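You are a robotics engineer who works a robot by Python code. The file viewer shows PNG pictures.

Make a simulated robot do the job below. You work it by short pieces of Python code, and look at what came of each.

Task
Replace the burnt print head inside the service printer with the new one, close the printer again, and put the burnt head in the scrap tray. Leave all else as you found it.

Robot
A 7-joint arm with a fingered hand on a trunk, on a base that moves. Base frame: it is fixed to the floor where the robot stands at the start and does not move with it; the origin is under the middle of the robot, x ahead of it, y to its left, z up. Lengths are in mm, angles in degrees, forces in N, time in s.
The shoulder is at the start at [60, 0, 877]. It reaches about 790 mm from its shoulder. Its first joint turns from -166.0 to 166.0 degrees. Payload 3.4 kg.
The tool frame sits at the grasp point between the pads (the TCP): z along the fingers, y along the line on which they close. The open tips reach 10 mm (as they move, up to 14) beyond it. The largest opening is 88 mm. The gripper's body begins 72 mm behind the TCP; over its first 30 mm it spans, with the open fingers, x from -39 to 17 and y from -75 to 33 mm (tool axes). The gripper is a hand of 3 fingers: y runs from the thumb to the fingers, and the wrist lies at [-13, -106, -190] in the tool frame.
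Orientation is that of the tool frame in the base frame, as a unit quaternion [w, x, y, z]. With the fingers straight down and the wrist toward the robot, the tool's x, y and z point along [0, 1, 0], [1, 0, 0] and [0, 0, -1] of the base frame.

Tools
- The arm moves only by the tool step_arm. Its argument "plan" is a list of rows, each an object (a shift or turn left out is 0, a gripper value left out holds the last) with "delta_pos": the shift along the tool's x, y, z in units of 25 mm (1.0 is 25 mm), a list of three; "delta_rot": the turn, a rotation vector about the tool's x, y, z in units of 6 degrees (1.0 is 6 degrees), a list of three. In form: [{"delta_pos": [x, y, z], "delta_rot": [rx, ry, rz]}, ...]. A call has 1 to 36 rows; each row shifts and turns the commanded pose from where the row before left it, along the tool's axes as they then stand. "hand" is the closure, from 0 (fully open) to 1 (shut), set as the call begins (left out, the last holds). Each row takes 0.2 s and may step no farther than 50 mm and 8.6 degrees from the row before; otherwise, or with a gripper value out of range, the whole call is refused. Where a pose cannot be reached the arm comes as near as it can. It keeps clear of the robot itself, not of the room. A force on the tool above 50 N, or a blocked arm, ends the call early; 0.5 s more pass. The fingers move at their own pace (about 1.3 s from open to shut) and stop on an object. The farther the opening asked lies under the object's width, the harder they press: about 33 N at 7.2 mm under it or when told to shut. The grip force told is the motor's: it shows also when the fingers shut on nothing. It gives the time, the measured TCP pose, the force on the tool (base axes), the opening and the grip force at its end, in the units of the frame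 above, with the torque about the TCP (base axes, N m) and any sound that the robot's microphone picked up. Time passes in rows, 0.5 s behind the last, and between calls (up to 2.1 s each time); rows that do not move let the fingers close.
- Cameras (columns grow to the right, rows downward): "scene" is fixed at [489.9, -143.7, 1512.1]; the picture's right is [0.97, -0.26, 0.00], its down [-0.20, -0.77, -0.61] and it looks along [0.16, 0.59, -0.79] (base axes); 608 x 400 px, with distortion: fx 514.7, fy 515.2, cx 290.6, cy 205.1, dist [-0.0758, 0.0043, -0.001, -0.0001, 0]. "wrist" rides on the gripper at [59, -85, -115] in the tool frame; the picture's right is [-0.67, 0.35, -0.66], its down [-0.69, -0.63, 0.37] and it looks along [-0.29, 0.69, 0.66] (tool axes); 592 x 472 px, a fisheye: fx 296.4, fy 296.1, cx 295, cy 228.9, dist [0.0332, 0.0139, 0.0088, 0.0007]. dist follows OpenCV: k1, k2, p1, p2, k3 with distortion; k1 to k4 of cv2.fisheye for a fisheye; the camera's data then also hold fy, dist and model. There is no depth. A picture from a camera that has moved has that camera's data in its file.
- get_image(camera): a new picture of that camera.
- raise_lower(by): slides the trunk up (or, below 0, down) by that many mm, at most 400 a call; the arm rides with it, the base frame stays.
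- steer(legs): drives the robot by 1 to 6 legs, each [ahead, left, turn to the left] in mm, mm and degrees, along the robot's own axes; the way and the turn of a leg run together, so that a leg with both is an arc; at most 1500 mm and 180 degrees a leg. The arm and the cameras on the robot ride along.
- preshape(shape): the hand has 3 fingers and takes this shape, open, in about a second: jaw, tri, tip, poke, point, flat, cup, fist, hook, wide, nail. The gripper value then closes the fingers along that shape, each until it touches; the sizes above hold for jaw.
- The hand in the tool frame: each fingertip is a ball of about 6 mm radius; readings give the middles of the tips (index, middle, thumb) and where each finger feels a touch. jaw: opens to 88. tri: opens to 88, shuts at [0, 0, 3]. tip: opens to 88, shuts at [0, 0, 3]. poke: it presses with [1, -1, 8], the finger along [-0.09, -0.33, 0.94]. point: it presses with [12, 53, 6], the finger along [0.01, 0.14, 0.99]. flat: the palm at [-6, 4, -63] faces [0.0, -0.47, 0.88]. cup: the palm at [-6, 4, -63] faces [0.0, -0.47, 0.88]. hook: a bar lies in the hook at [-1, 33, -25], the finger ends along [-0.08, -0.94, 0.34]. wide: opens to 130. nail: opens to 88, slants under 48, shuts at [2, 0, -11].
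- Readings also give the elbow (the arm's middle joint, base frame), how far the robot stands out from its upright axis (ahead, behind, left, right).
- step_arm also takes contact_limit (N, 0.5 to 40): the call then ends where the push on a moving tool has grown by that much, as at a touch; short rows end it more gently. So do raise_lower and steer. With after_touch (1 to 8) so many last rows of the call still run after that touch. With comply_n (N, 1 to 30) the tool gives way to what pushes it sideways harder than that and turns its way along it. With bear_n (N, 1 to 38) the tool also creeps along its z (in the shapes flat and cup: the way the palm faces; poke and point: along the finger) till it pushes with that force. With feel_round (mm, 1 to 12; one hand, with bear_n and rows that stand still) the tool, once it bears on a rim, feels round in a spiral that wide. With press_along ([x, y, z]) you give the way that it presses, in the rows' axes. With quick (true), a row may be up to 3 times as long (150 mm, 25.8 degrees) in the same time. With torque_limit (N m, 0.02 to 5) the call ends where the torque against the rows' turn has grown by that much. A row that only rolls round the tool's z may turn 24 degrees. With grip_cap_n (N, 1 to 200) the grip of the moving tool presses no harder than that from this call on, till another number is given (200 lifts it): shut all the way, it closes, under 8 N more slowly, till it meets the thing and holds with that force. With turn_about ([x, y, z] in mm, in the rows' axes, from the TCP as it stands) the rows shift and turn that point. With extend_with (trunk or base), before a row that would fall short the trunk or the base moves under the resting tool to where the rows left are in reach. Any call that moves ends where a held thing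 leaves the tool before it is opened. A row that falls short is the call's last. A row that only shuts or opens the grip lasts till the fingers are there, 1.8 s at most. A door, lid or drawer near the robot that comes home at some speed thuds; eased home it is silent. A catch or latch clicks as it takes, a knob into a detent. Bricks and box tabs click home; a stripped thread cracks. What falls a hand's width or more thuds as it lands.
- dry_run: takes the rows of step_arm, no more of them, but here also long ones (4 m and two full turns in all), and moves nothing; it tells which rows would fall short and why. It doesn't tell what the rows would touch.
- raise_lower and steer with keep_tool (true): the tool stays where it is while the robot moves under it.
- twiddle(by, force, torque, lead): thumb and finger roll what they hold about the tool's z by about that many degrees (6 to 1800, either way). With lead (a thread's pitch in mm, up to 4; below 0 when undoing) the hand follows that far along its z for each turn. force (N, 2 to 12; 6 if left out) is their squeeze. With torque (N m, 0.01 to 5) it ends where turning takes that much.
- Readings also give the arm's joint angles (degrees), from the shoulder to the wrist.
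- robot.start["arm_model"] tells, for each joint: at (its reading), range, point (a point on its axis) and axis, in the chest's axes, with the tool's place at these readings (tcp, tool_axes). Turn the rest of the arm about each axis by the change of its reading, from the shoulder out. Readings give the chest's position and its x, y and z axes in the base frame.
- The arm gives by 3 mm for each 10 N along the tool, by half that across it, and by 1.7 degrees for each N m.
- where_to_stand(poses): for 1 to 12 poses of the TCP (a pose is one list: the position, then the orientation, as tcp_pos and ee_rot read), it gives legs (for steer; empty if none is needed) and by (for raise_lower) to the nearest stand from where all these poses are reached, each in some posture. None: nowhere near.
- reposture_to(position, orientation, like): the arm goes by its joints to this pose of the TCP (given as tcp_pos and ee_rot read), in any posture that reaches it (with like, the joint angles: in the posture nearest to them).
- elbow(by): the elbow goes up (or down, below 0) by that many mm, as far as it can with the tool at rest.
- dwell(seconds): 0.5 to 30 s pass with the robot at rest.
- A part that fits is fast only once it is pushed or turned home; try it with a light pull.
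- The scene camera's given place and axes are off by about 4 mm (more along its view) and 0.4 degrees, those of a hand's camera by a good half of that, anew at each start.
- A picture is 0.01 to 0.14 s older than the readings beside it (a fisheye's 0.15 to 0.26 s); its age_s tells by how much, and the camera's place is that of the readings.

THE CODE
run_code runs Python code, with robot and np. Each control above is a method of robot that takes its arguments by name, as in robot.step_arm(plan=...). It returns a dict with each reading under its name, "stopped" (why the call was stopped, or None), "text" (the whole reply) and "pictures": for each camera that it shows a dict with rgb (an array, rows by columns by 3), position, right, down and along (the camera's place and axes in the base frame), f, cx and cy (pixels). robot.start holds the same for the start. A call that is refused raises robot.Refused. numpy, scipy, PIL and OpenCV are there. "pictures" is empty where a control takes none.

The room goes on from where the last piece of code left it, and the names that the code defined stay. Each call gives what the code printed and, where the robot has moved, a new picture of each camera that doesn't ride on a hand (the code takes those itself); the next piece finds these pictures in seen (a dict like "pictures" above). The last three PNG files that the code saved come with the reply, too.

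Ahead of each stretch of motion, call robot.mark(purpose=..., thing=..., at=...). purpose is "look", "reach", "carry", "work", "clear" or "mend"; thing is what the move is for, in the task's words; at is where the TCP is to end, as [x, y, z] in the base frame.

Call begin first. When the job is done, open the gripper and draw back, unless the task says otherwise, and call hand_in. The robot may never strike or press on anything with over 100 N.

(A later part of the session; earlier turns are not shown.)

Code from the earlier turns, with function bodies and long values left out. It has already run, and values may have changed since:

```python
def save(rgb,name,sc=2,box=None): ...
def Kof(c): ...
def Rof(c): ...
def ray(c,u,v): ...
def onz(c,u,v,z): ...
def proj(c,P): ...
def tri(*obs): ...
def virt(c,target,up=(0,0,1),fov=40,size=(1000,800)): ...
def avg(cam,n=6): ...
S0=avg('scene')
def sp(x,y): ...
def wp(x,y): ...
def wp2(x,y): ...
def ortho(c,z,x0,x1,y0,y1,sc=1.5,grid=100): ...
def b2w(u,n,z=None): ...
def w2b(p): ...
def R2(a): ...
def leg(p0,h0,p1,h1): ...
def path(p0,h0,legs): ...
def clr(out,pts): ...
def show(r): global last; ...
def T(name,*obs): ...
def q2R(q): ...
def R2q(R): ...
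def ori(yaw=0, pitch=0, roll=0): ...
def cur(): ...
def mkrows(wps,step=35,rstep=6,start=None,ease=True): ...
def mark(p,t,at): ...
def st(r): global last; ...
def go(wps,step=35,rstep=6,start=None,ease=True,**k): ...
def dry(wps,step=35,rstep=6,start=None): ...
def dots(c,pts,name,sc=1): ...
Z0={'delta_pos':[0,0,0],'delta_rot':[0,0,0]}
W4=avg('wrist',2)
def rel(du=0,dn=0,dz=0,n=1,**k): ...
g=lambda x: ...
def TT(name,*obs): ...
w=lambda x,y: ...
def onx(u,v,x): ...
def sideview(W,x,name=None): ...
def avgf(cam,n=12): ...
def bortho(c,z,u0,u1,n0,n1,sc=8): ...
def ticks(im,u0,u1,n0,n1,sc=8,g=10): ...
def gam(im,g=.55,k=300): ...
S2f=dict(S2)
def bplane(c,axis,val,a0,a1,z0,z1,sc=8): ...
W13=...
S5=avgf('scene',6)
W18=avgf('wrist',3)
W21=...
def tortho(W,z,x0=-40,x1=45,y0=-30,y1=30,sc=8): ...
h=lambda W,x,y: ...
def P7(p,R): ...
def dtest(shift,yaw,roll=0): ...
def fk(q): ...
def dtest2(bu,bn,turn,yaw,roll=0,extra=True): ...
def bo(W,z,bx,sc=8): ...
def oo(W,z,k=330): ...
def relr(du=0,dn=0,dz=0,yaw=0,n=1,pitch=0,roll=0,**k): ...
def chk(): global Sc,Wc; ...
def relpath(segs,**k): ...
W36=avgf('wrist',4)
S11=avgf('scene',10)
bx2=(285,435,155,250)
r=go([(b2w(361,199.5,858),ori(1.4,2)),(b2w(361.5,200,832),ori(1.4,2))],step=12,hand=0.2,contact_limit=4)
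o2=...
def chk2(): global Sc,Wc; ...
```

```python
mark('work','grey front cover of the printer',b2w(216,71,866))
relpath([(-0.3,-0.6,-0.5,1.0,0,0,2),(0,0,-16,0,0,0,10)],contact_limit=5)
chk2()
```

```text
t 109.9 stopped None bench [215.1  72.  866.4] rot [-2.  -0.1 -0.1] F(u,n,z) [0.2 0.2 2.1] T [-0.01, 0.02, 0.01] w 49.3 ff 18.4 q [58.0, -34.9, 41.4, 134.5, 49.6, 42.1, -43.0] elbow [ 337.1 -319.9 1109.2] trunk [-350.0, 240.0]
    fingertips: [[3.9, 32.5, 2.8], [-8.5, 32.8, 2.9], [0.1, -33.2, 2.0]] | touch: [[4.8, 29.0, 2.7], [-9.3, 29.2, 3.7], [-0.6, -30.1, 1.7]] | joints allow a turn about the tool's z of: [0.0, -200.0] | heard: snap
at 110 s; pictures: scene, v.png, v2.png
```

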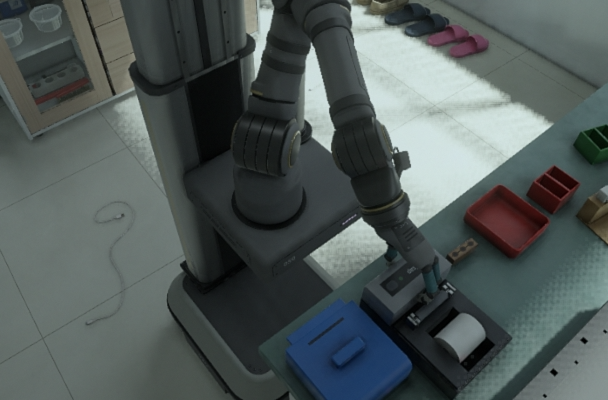

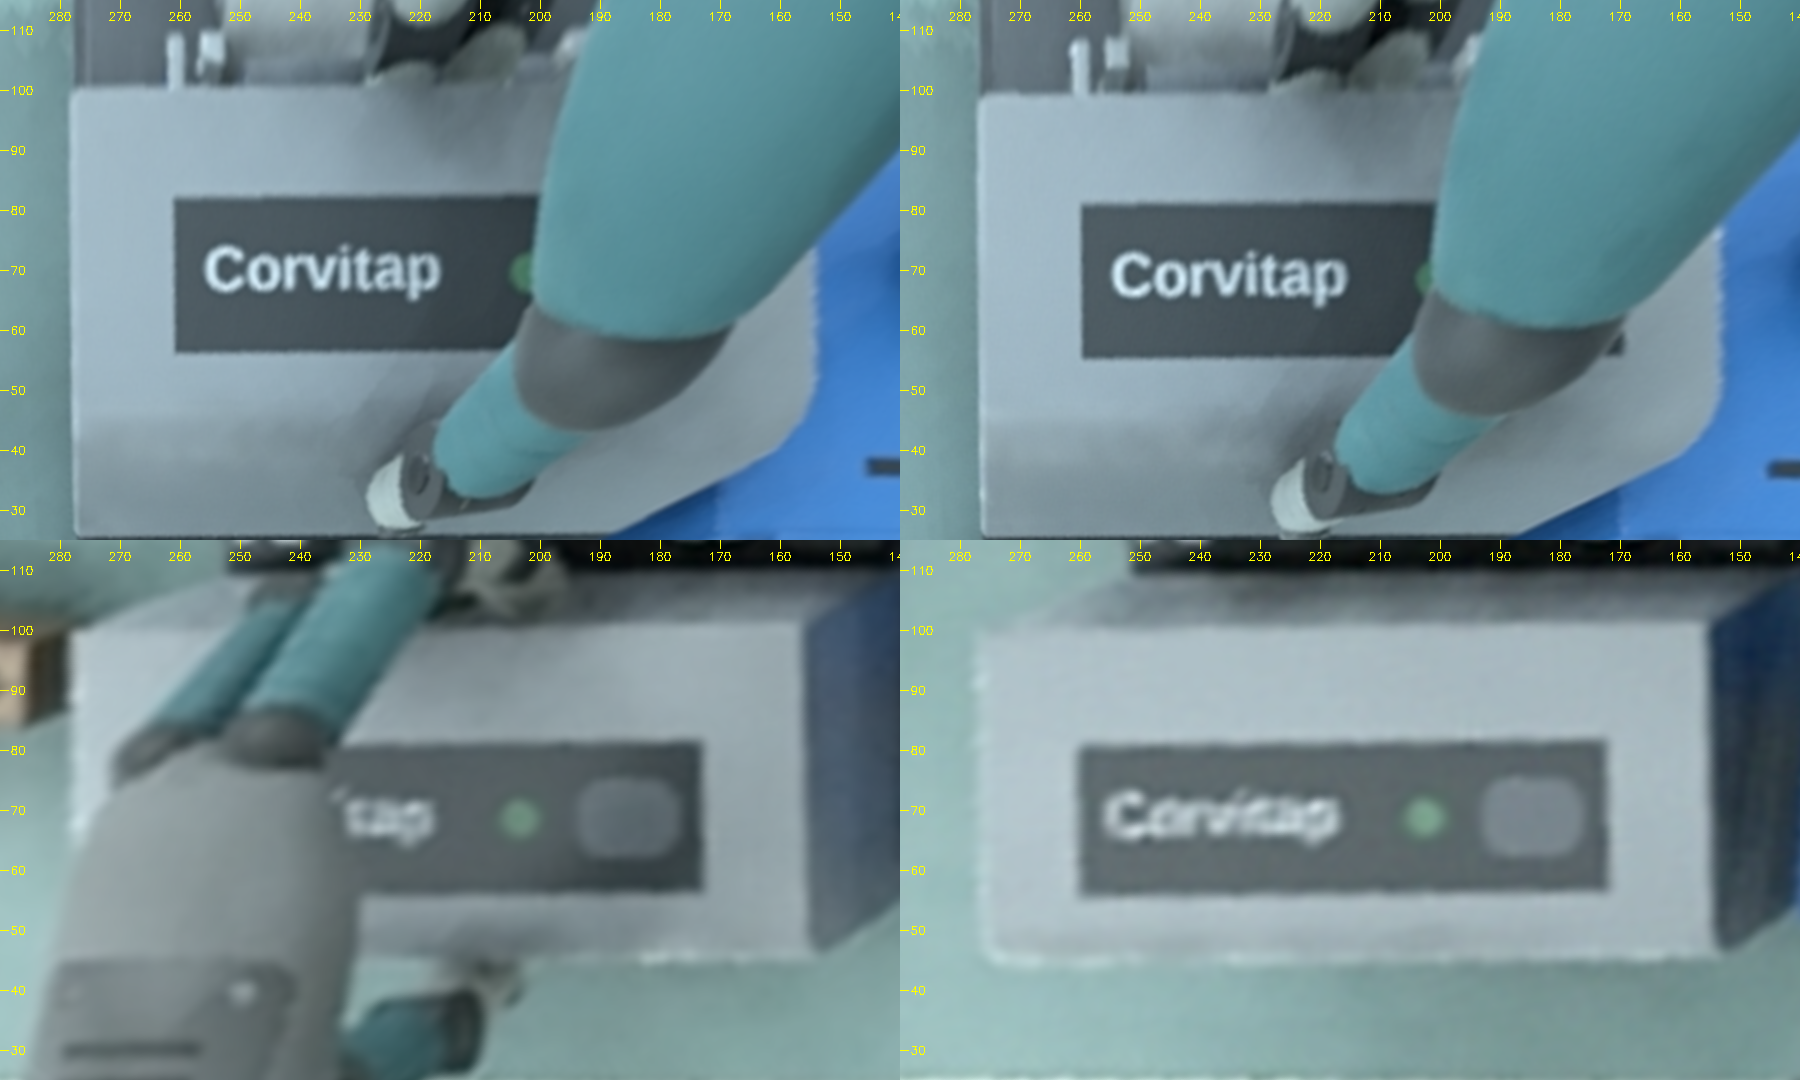

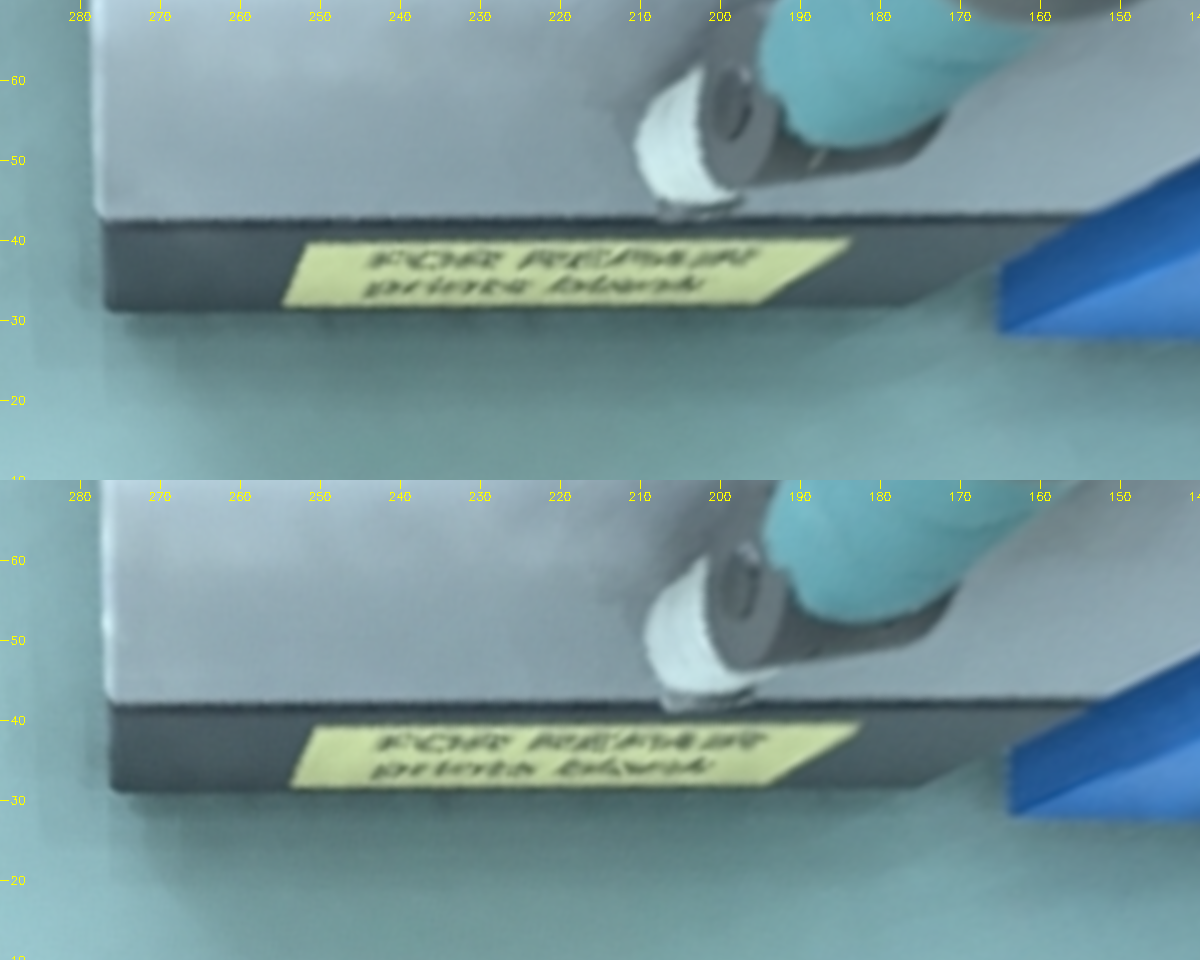

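```python
mark('clear','grey front cover of the printer',b2w(215,72,900))
st(robot.step_arm(plan=[Z0],hand=0.25))
mark('reach','blue top cover of the printer',b2w(75,98,856))
go([(b2w(213,72,898),ori(0,2)),(b2w(150,84,908),ori(0,1)),(b2w(80,97,890),ori(0,0))],step=26)
W39=avgf('wrist',5);S13=avgf('scene',8); save(W39['rgb'].astype(np.uint8),'w.png',1.5)
bx=(0,150,10,170)
def o3(W,z,k=330): return ticks(gam(bortho(W,z,*bx,sc=5),.8,k),*bx,sc=5)
save(np.hstack([o3(W39,845.5),o3(S11,845.5,450)]),'v.png',1)
save(np.hstack([o3(W39,858.5),o3(S11,858.5,450)]),'v2.png',1)
```

```text
t 111.1 stopped None bench [216.9  71.  866.4] rot [-2.  -0.1 -0.1] F(u,n,z) [ 0.8 -0.8 -0.7] T [0.0, -0.04, 0.01] w 66.7 ff 0.1 q [58.0, -34.8, 41.5, 134.6, 49.6, 41.9, -43.1] elbow [ 337.1 -319.9 1109.2] trunk [-350.0, 240.0]
    mean force: [-0.59, 0.2, 1.32] | fingertips: [[4.9, 38.9, 3.8], [-8.6, 39.8, 3.4], [0.0, -40.8, 1.4]] | joints allow a turn about the tool's z of: [0.0, -200.0]
t 113.2 stopped None bench [ 79.4 100.  889.3] rot [-0.4  0.2 -0.2] F(u,n,z) [-0.1  0.1  0. ] T [0.01, 0.02, 0.0] w 65.8 ff 0.0 q [68.3, -10.6, 34.3, 116.1, 36.5, 45.3, -52.4] elbow [ 245.4 -257.6 1137.8] trunk [-350.0, 240.0]
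    fingertips: [[4.9, 38.9, 3.8], [-9.5, 38.9, 3.6], [0.3, -40.5, 2.2]] | joints allow a turn about the tool's z of: [160.0, -120.0]
at 113 s; pictures: scene, w.png, v.png, v2.png
```

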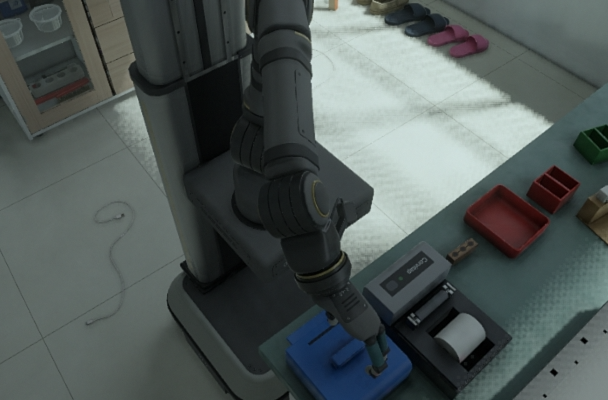

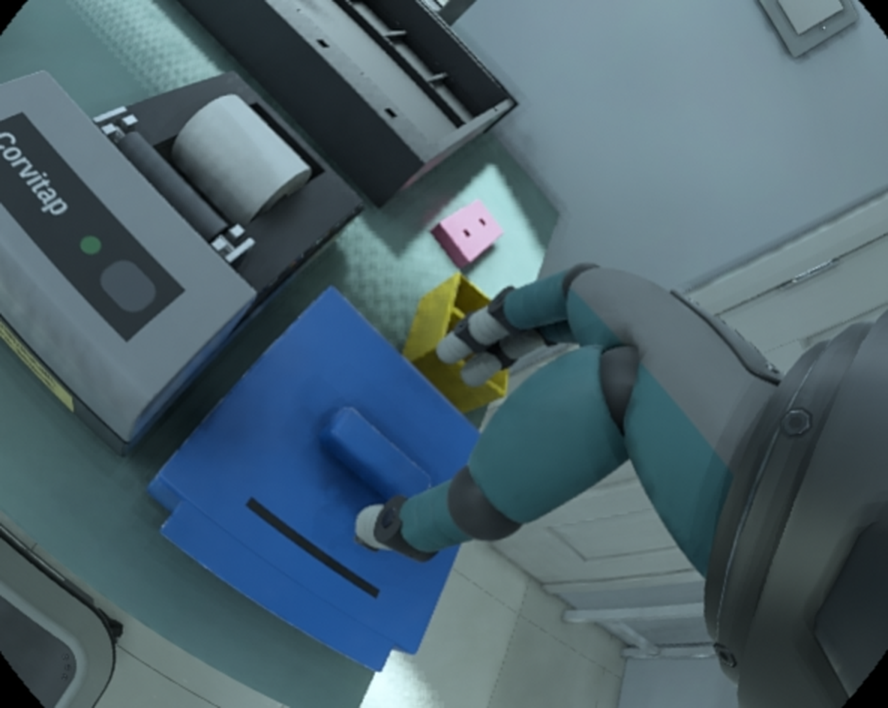

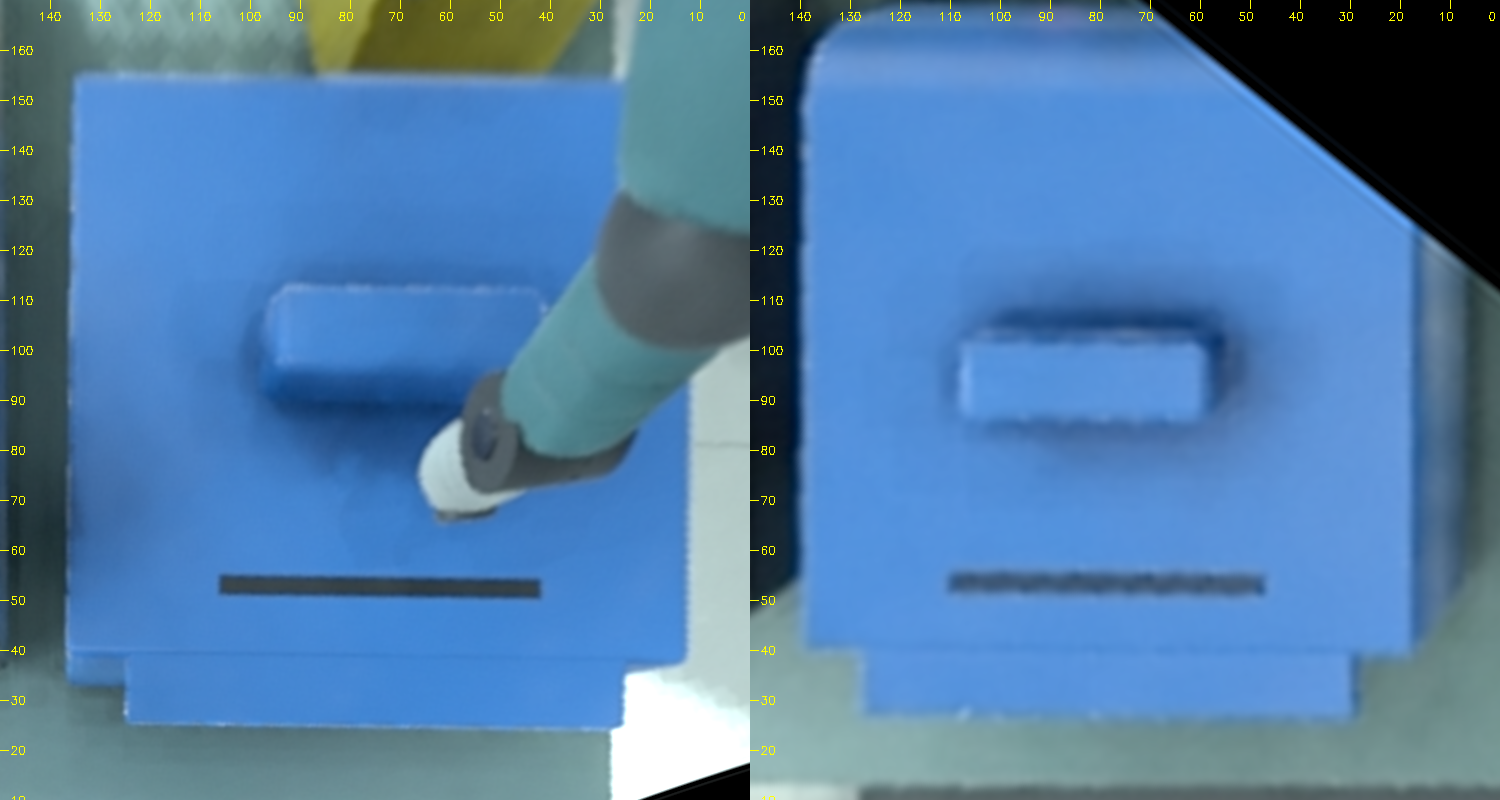

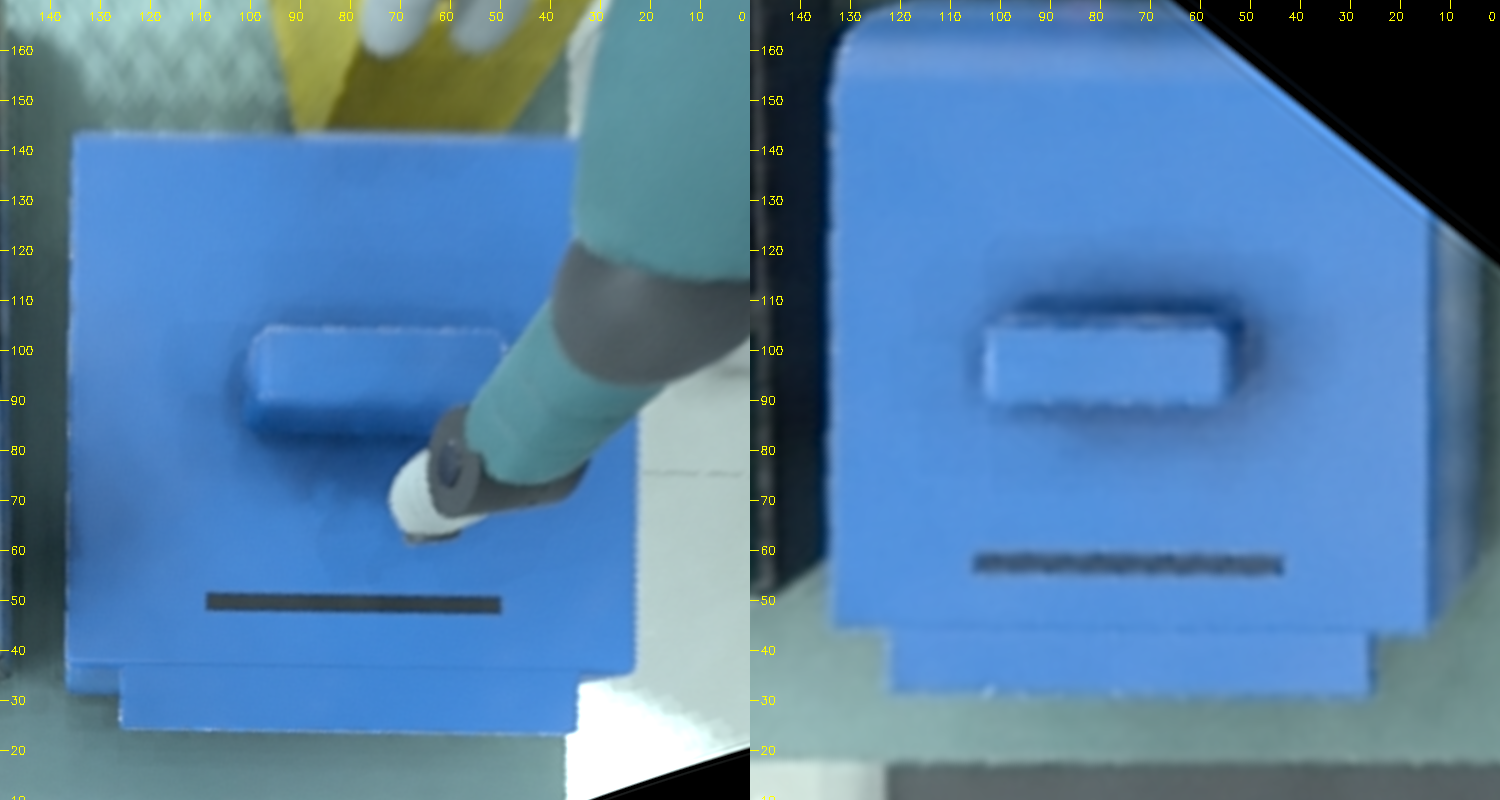

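```python
r=go([(b2w(76,97.5,872),ori(-0.7)),(b2w(75.5,97.2,857.3),ori(-0.7))],step=7,hand=0.6,contact_limit=4)
if not r['stopped']:
    mark('work','blue top cover of the printer',b2w(75.5,97,857))
    st(robot.step_arm(plan=[Z0]*2,hand=1.0,grip_cap_n=10))
    W40=avgf('wrist',4); save(W40['rgb'].astype(np.uint8),'w.png',1.5)
    save(np.hstack([tortho(W40,10,-70,70,-80,65,5),tortho(W4,10,-70,70,-80,65,5)]),'v.png',1)
```

```text
t 115.1 stopped None bench [ 73.9  93.6 859.8] rot [ 0.  -0.2  0.9] F(u,n,z) [ 0.4 -0.1 -0.2] T [0.02, 0.0, -0.04] w 35.7 ff 0.1 q [67.5, -9.0, 33.7, 120.6, 37.6, 40.0, -54.9] elbow [ 236.4 -254.8 1138.5] trunk [-350.0, 240.0]
    fingertips: [[4.8, 24.3, 3.6], [-8.7, 22.9, 3.1], [0.1, -24.4, 1.5]] | joints allow a turn about the tool's z of: [170.0, -140.0]
t 117.0 stopped None bench [ 73.7  93.6 859.7] rot [ 0.  -0.2  0.9] F(u,n,z) [-0.6  0.4 -0.2] T [-0.02, -0.07, 0.03] w 9.6 ff 9.5 q [67.5, -9.1, 33.7, 120.6, 37.7, 40.0, -55.0] elbow [ 236.4 -254.8 1138.5] trunk [-350.0, 240.0]
    mean force: [0.02, -0.02, 0.24] | fingertips: [[6.7, 10.0, 4.0], [-8.7, 9.9, 2.7], [-0.9, -15.7, 2.1]] | touch: [[6.3, 5.0, 4.1], [-9.7, 5.2, 4.2], [-0.1, -11.3, 2.5]] | joints allow a turn about the tool's z of: [170.0, -140.0]
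at 117 s; pictures: scene, w.png, v.png
```

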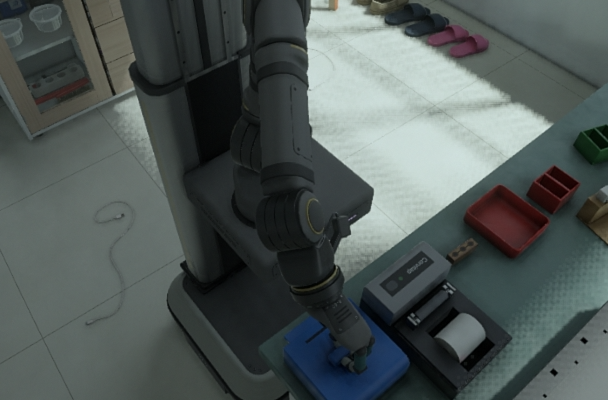

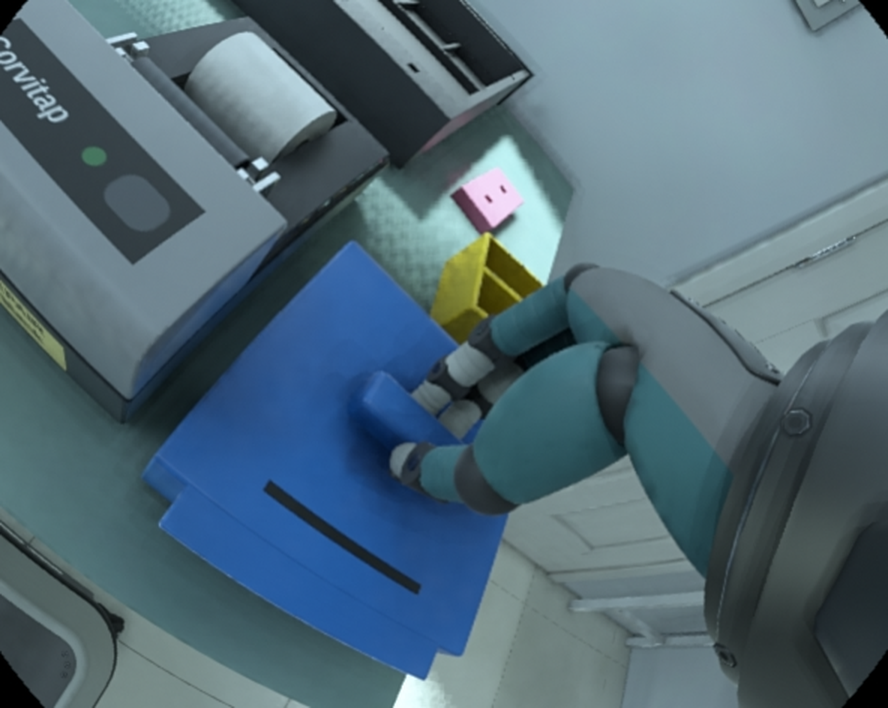

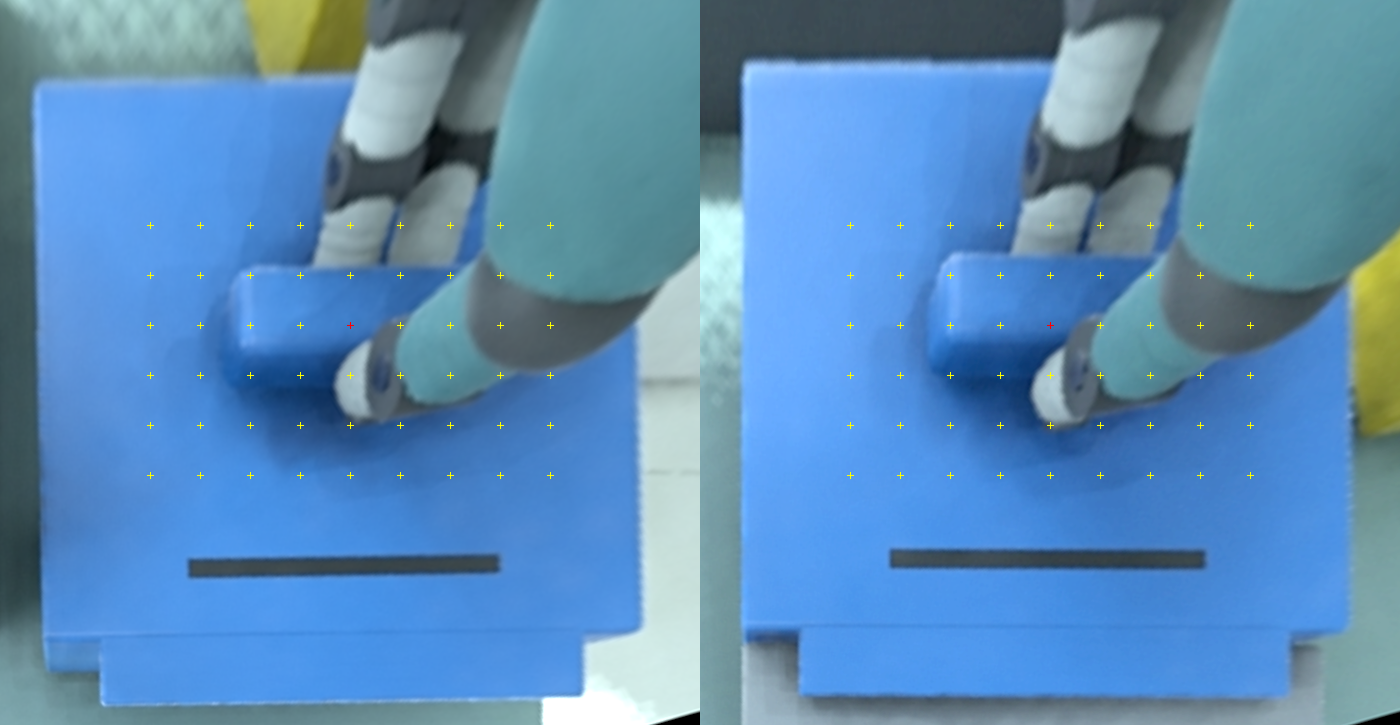

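```python
mark('carry','blue top cover of the printer',b2w(215,160,894))
go([(b2w(74,94,915),ori(-0.9)),(b2w(84,100,955),ori(-0.9)),(b2w(150,135,968),ori(-0.9)),(b2w(208,160,963),ori(-0.9)),(b2w(215,163,945),ori(-0.9))],step=20)
bx=(140,290,80,235)
def o4(W,z,k=330): return ticks(gam(bortho(W,z,*bx,sc=5),.8,k),*bx,sc=5)
S0f=dict(S0);S0f['rgb']=S0['rgb'].astype(np.float32)
def chk3(dz=12.6):
    global Wc,Sc
    Wc=avgf('wrist',6);Sc=avgf('scene',8);zt=cur()[0][2]-dz
    save(np.hstack([o4(Wc,zt),o4(W4,882)]),'v.png',1); save(np.hstack([o4(Sc,zt,450),o4(S0f,882,450)]),'v2.png',1)
    b=(140,290,35,105); save(np.vstack([ticks(gam(bortho(W,876,*b,sc=6),.8,330),*b,sc=6) for W in (Wc,W4)]),'v3.png',1)
chk3()
```

```text
t 120.4 stopped None bench [215.9 164.7 942.2] rot [0.4 0.1 0.8] F(u,n,z) [ 0.1  0.3 -0.9] T [0.01, 0.01, 0.01] w 11.2 ff 10.6 q [71.0, -9.2, 62.2, 101.3, 15.4, 47.1, -11.9] elbow [ 252.9 -247.7 1137.1] trunk [-350.0, 240.0]
    fingertips: [[5.3, 6.9, 3.7], [-9.5, 8.8, 3.1], [-0.9, -15.7, 2.1]] | touch: [[5.0, 5.3, 2.8], [-10.2, 4.4, 3.5], [-0.4, -11.1, 1.9]] | joints allow a turn about the tool's z of: [110.0, -110.0]
at 120 s; pictures: scene, v.png, v2.png, v3.png
```

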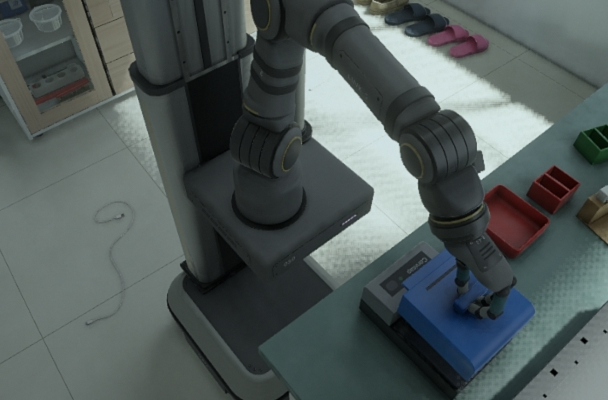

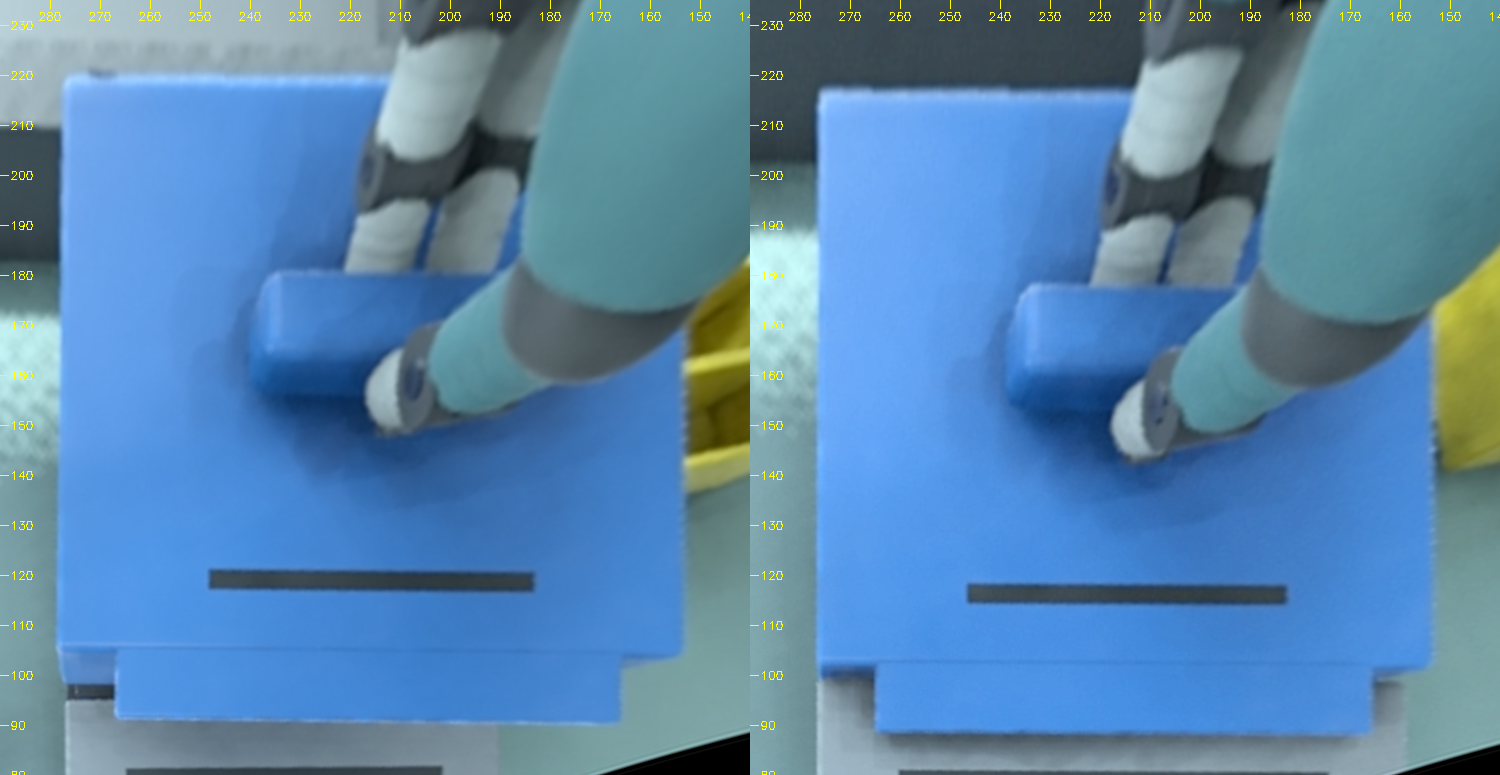

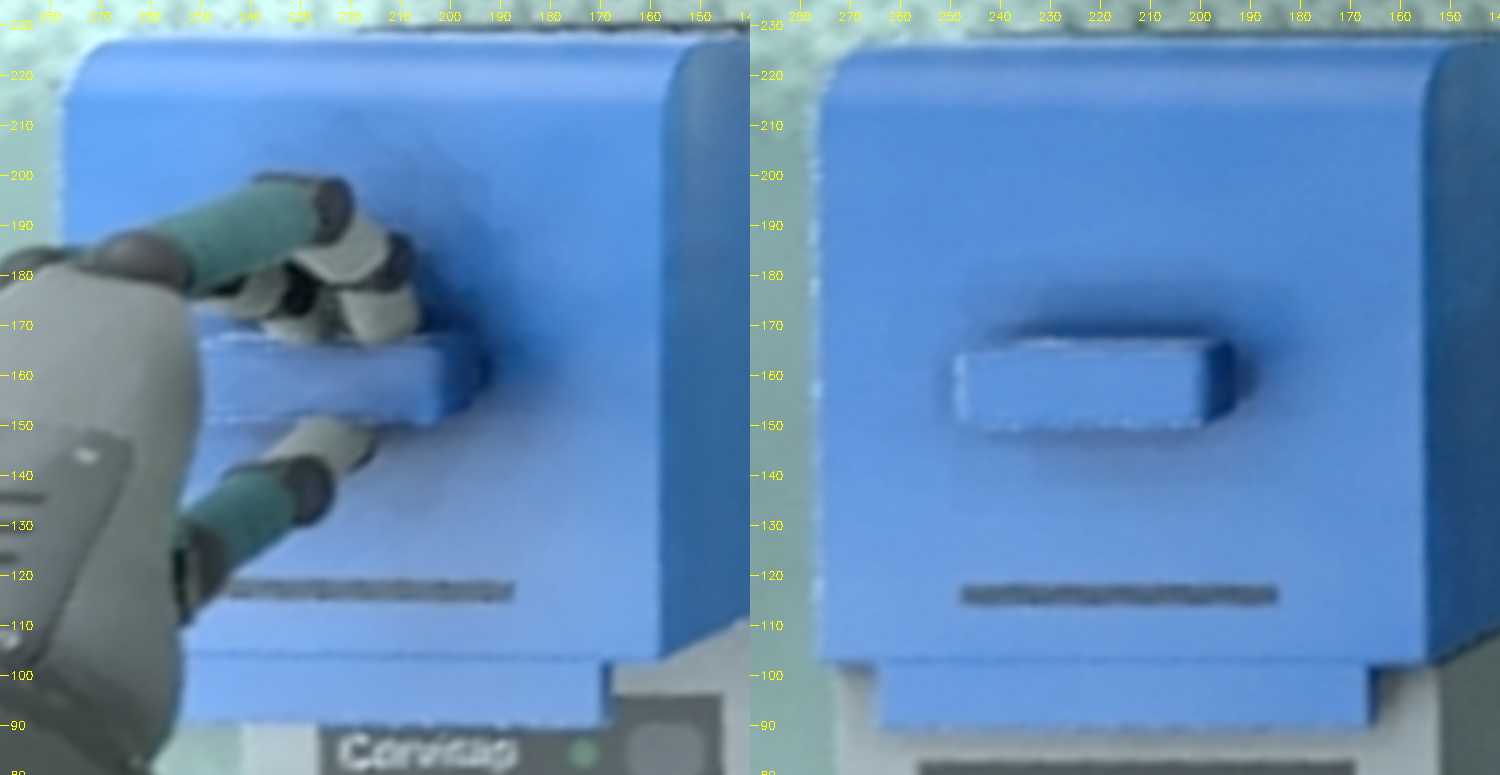

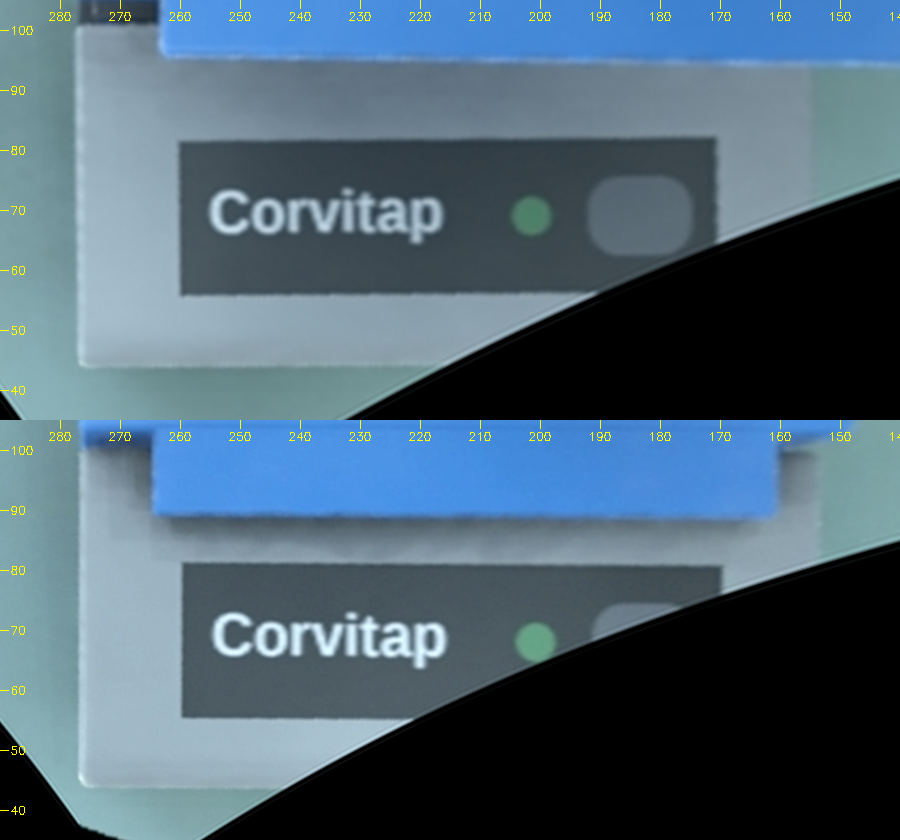

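```python
mark('work','blue top cover of the printer',b2w(215,162,892))
relpath([(-1.3,0,-4,0.7,0,0,1),(0,-0.8,-36,0,0,0,7)],contact_limit=4)
chk3(10.5)
```

```text
t 122.5 stopped None bench [215.2 163.1 904. ] rot [0.3 0.1 0.4] F(u,n,z) [-0.1  0.6 -1.4] T [0.03, -0.01, 0.03] w 10.4 ff 9.7 q [69.6, -8.2, 62.0, 108.1, 15.8, 39.9, -13.5] elbow [ 249.3 -247.6 1138.6] trunk [-350.0, 240.0]
    fingertips: [[3.8, 8.2, 3.8], [-8.0, 9.5, 2.6], [-0.9, -15.7, 2.1]] | touch: [[4.0, 4.8, 4.2], [-8.9, 5.7, 2.5], [0.3, -11.6, 1.6]] | joints allow a turn about the tool's z of: [130.0, -120.0]
at 123 s; pictures: scene, v.png, v2.png, v3.png
```

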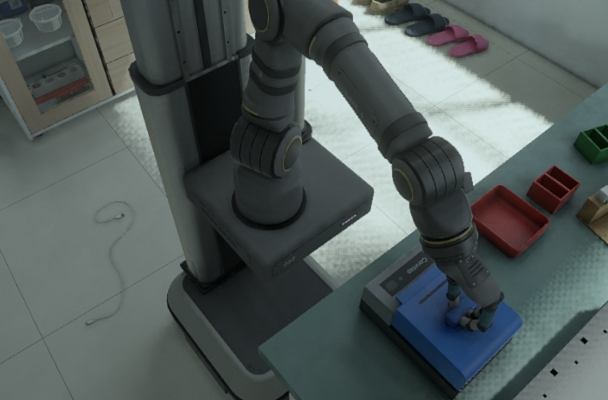

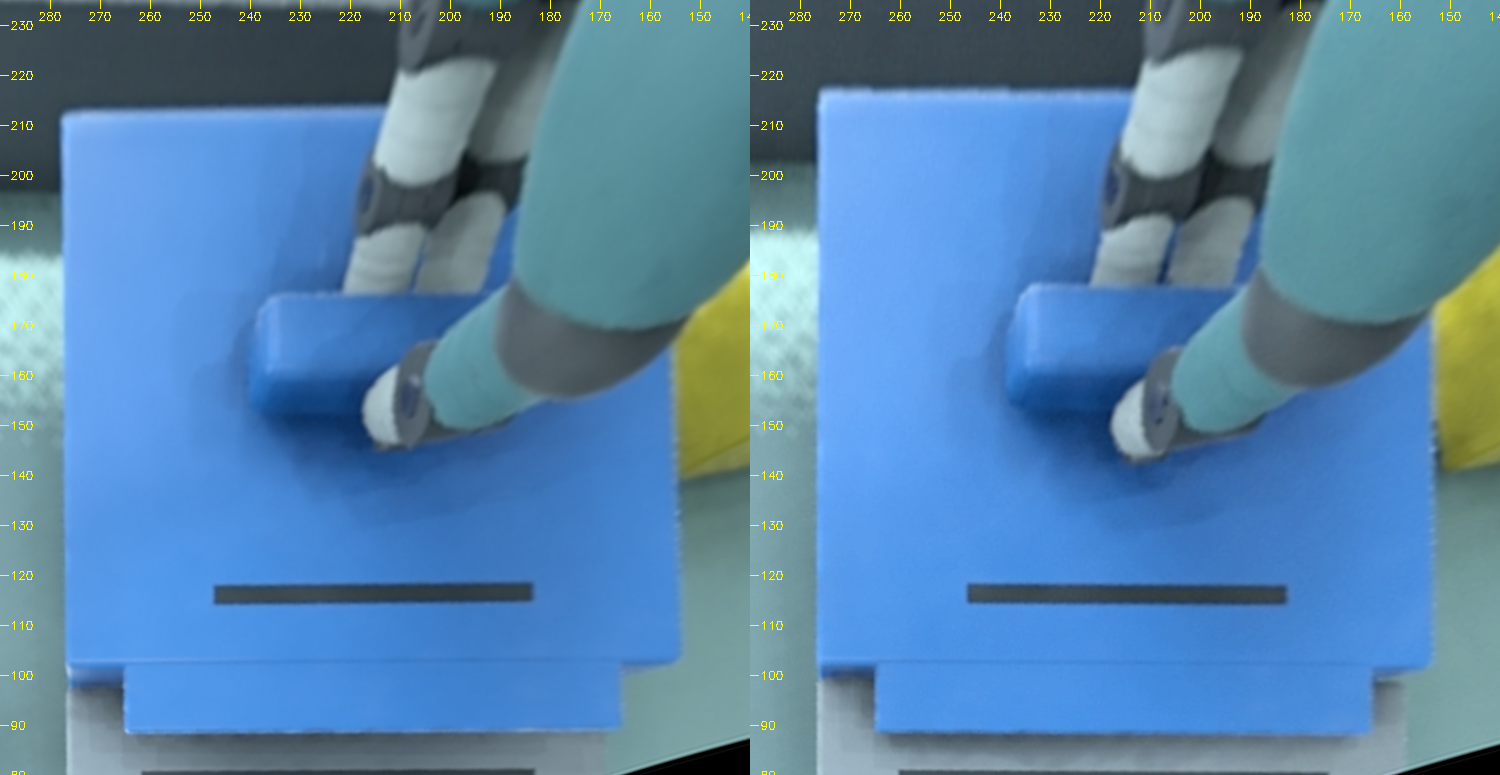

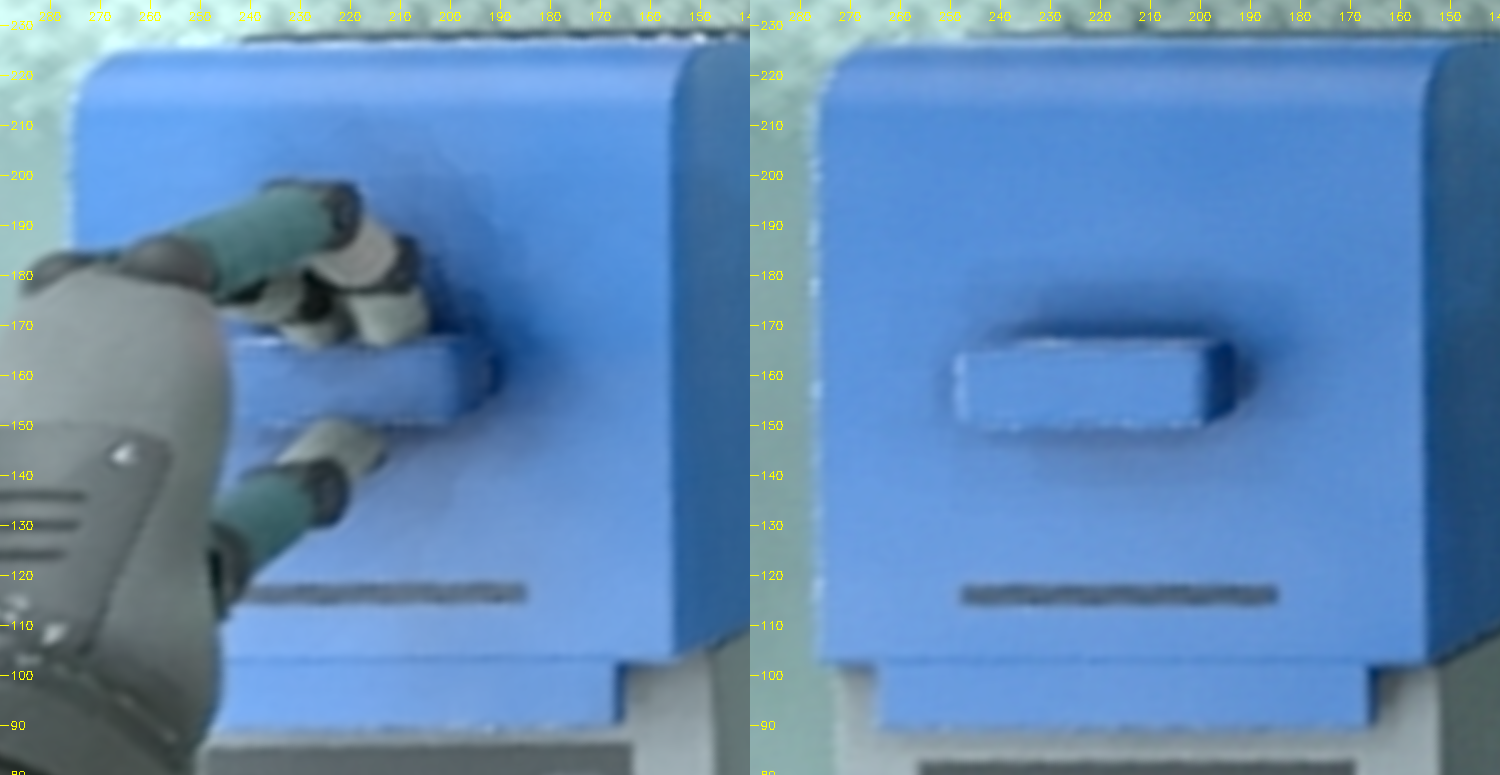

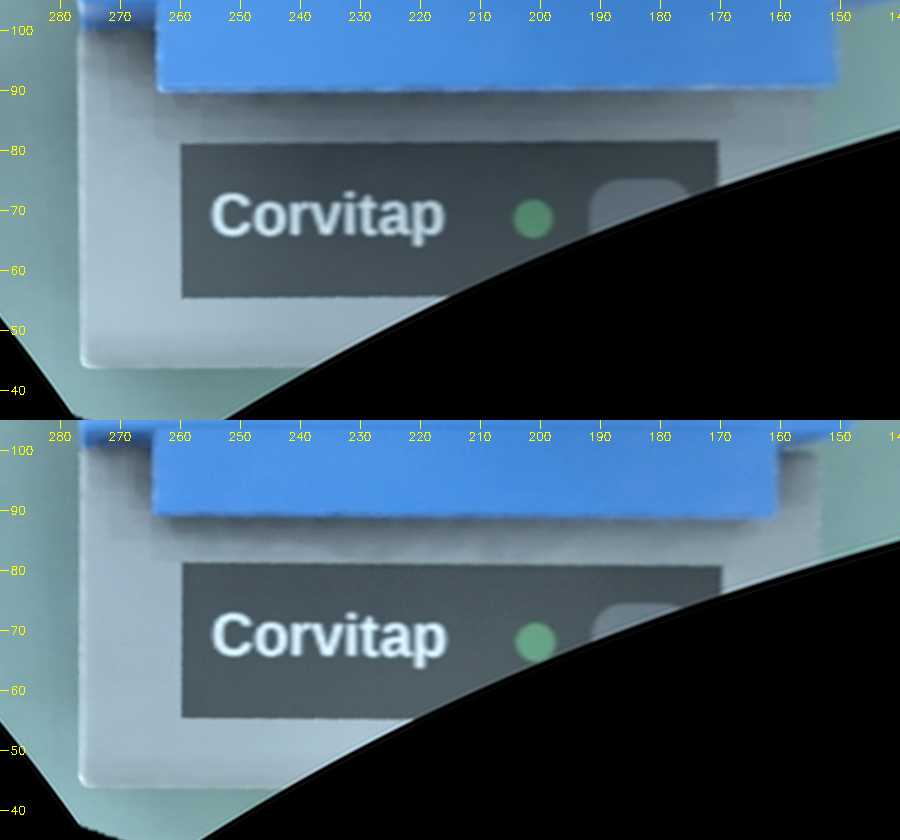

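```python
relpath([(-0.4,-0.3,-1,-0.3,1.4,0,2),(0,0,-14,0,0,0,9)],contact_limit=7)
chk3(10.5)
```

```text
t 125.3 stopped stopped in row 11: the force on the tool changed by as much as was asked; the commanded pose now lies on the row's line, as far along as the tool got bench [215.8 162.6 894.8] rot [-0.9  0.2  0.4] F(u,n,z) [ 0.5 -1.   1.8] T [0.03, 0.01, -0.04] w 10.7 ff 10.0 q [68.3, -8.5, 60.8, 110.7, 17.5, 36.6, -15.0] elbow [ 245.7 -249.4 1140.3] trunk [-351.0, 239.0]
    fingertips: [[4.3, 8.3, 4.1], [-8.0, 9.5, 2.6], [-0.9, -15.7, 2.1]] | touch: [[3.6, 5.4, 3.1], [-9.0, 5.2, 2.2], [-0.2, -11.7, 1.8]] | joints allow a turn about the tool's z of: [130.0, -130.0] | heard: snap | stopped in row 11: the force on the tool changed by as much as was asked; the commanded pose now lies on the row's line, as far along as the tool got
at 125 s; pictures: scene, v.png, v2.png, v3.png
```

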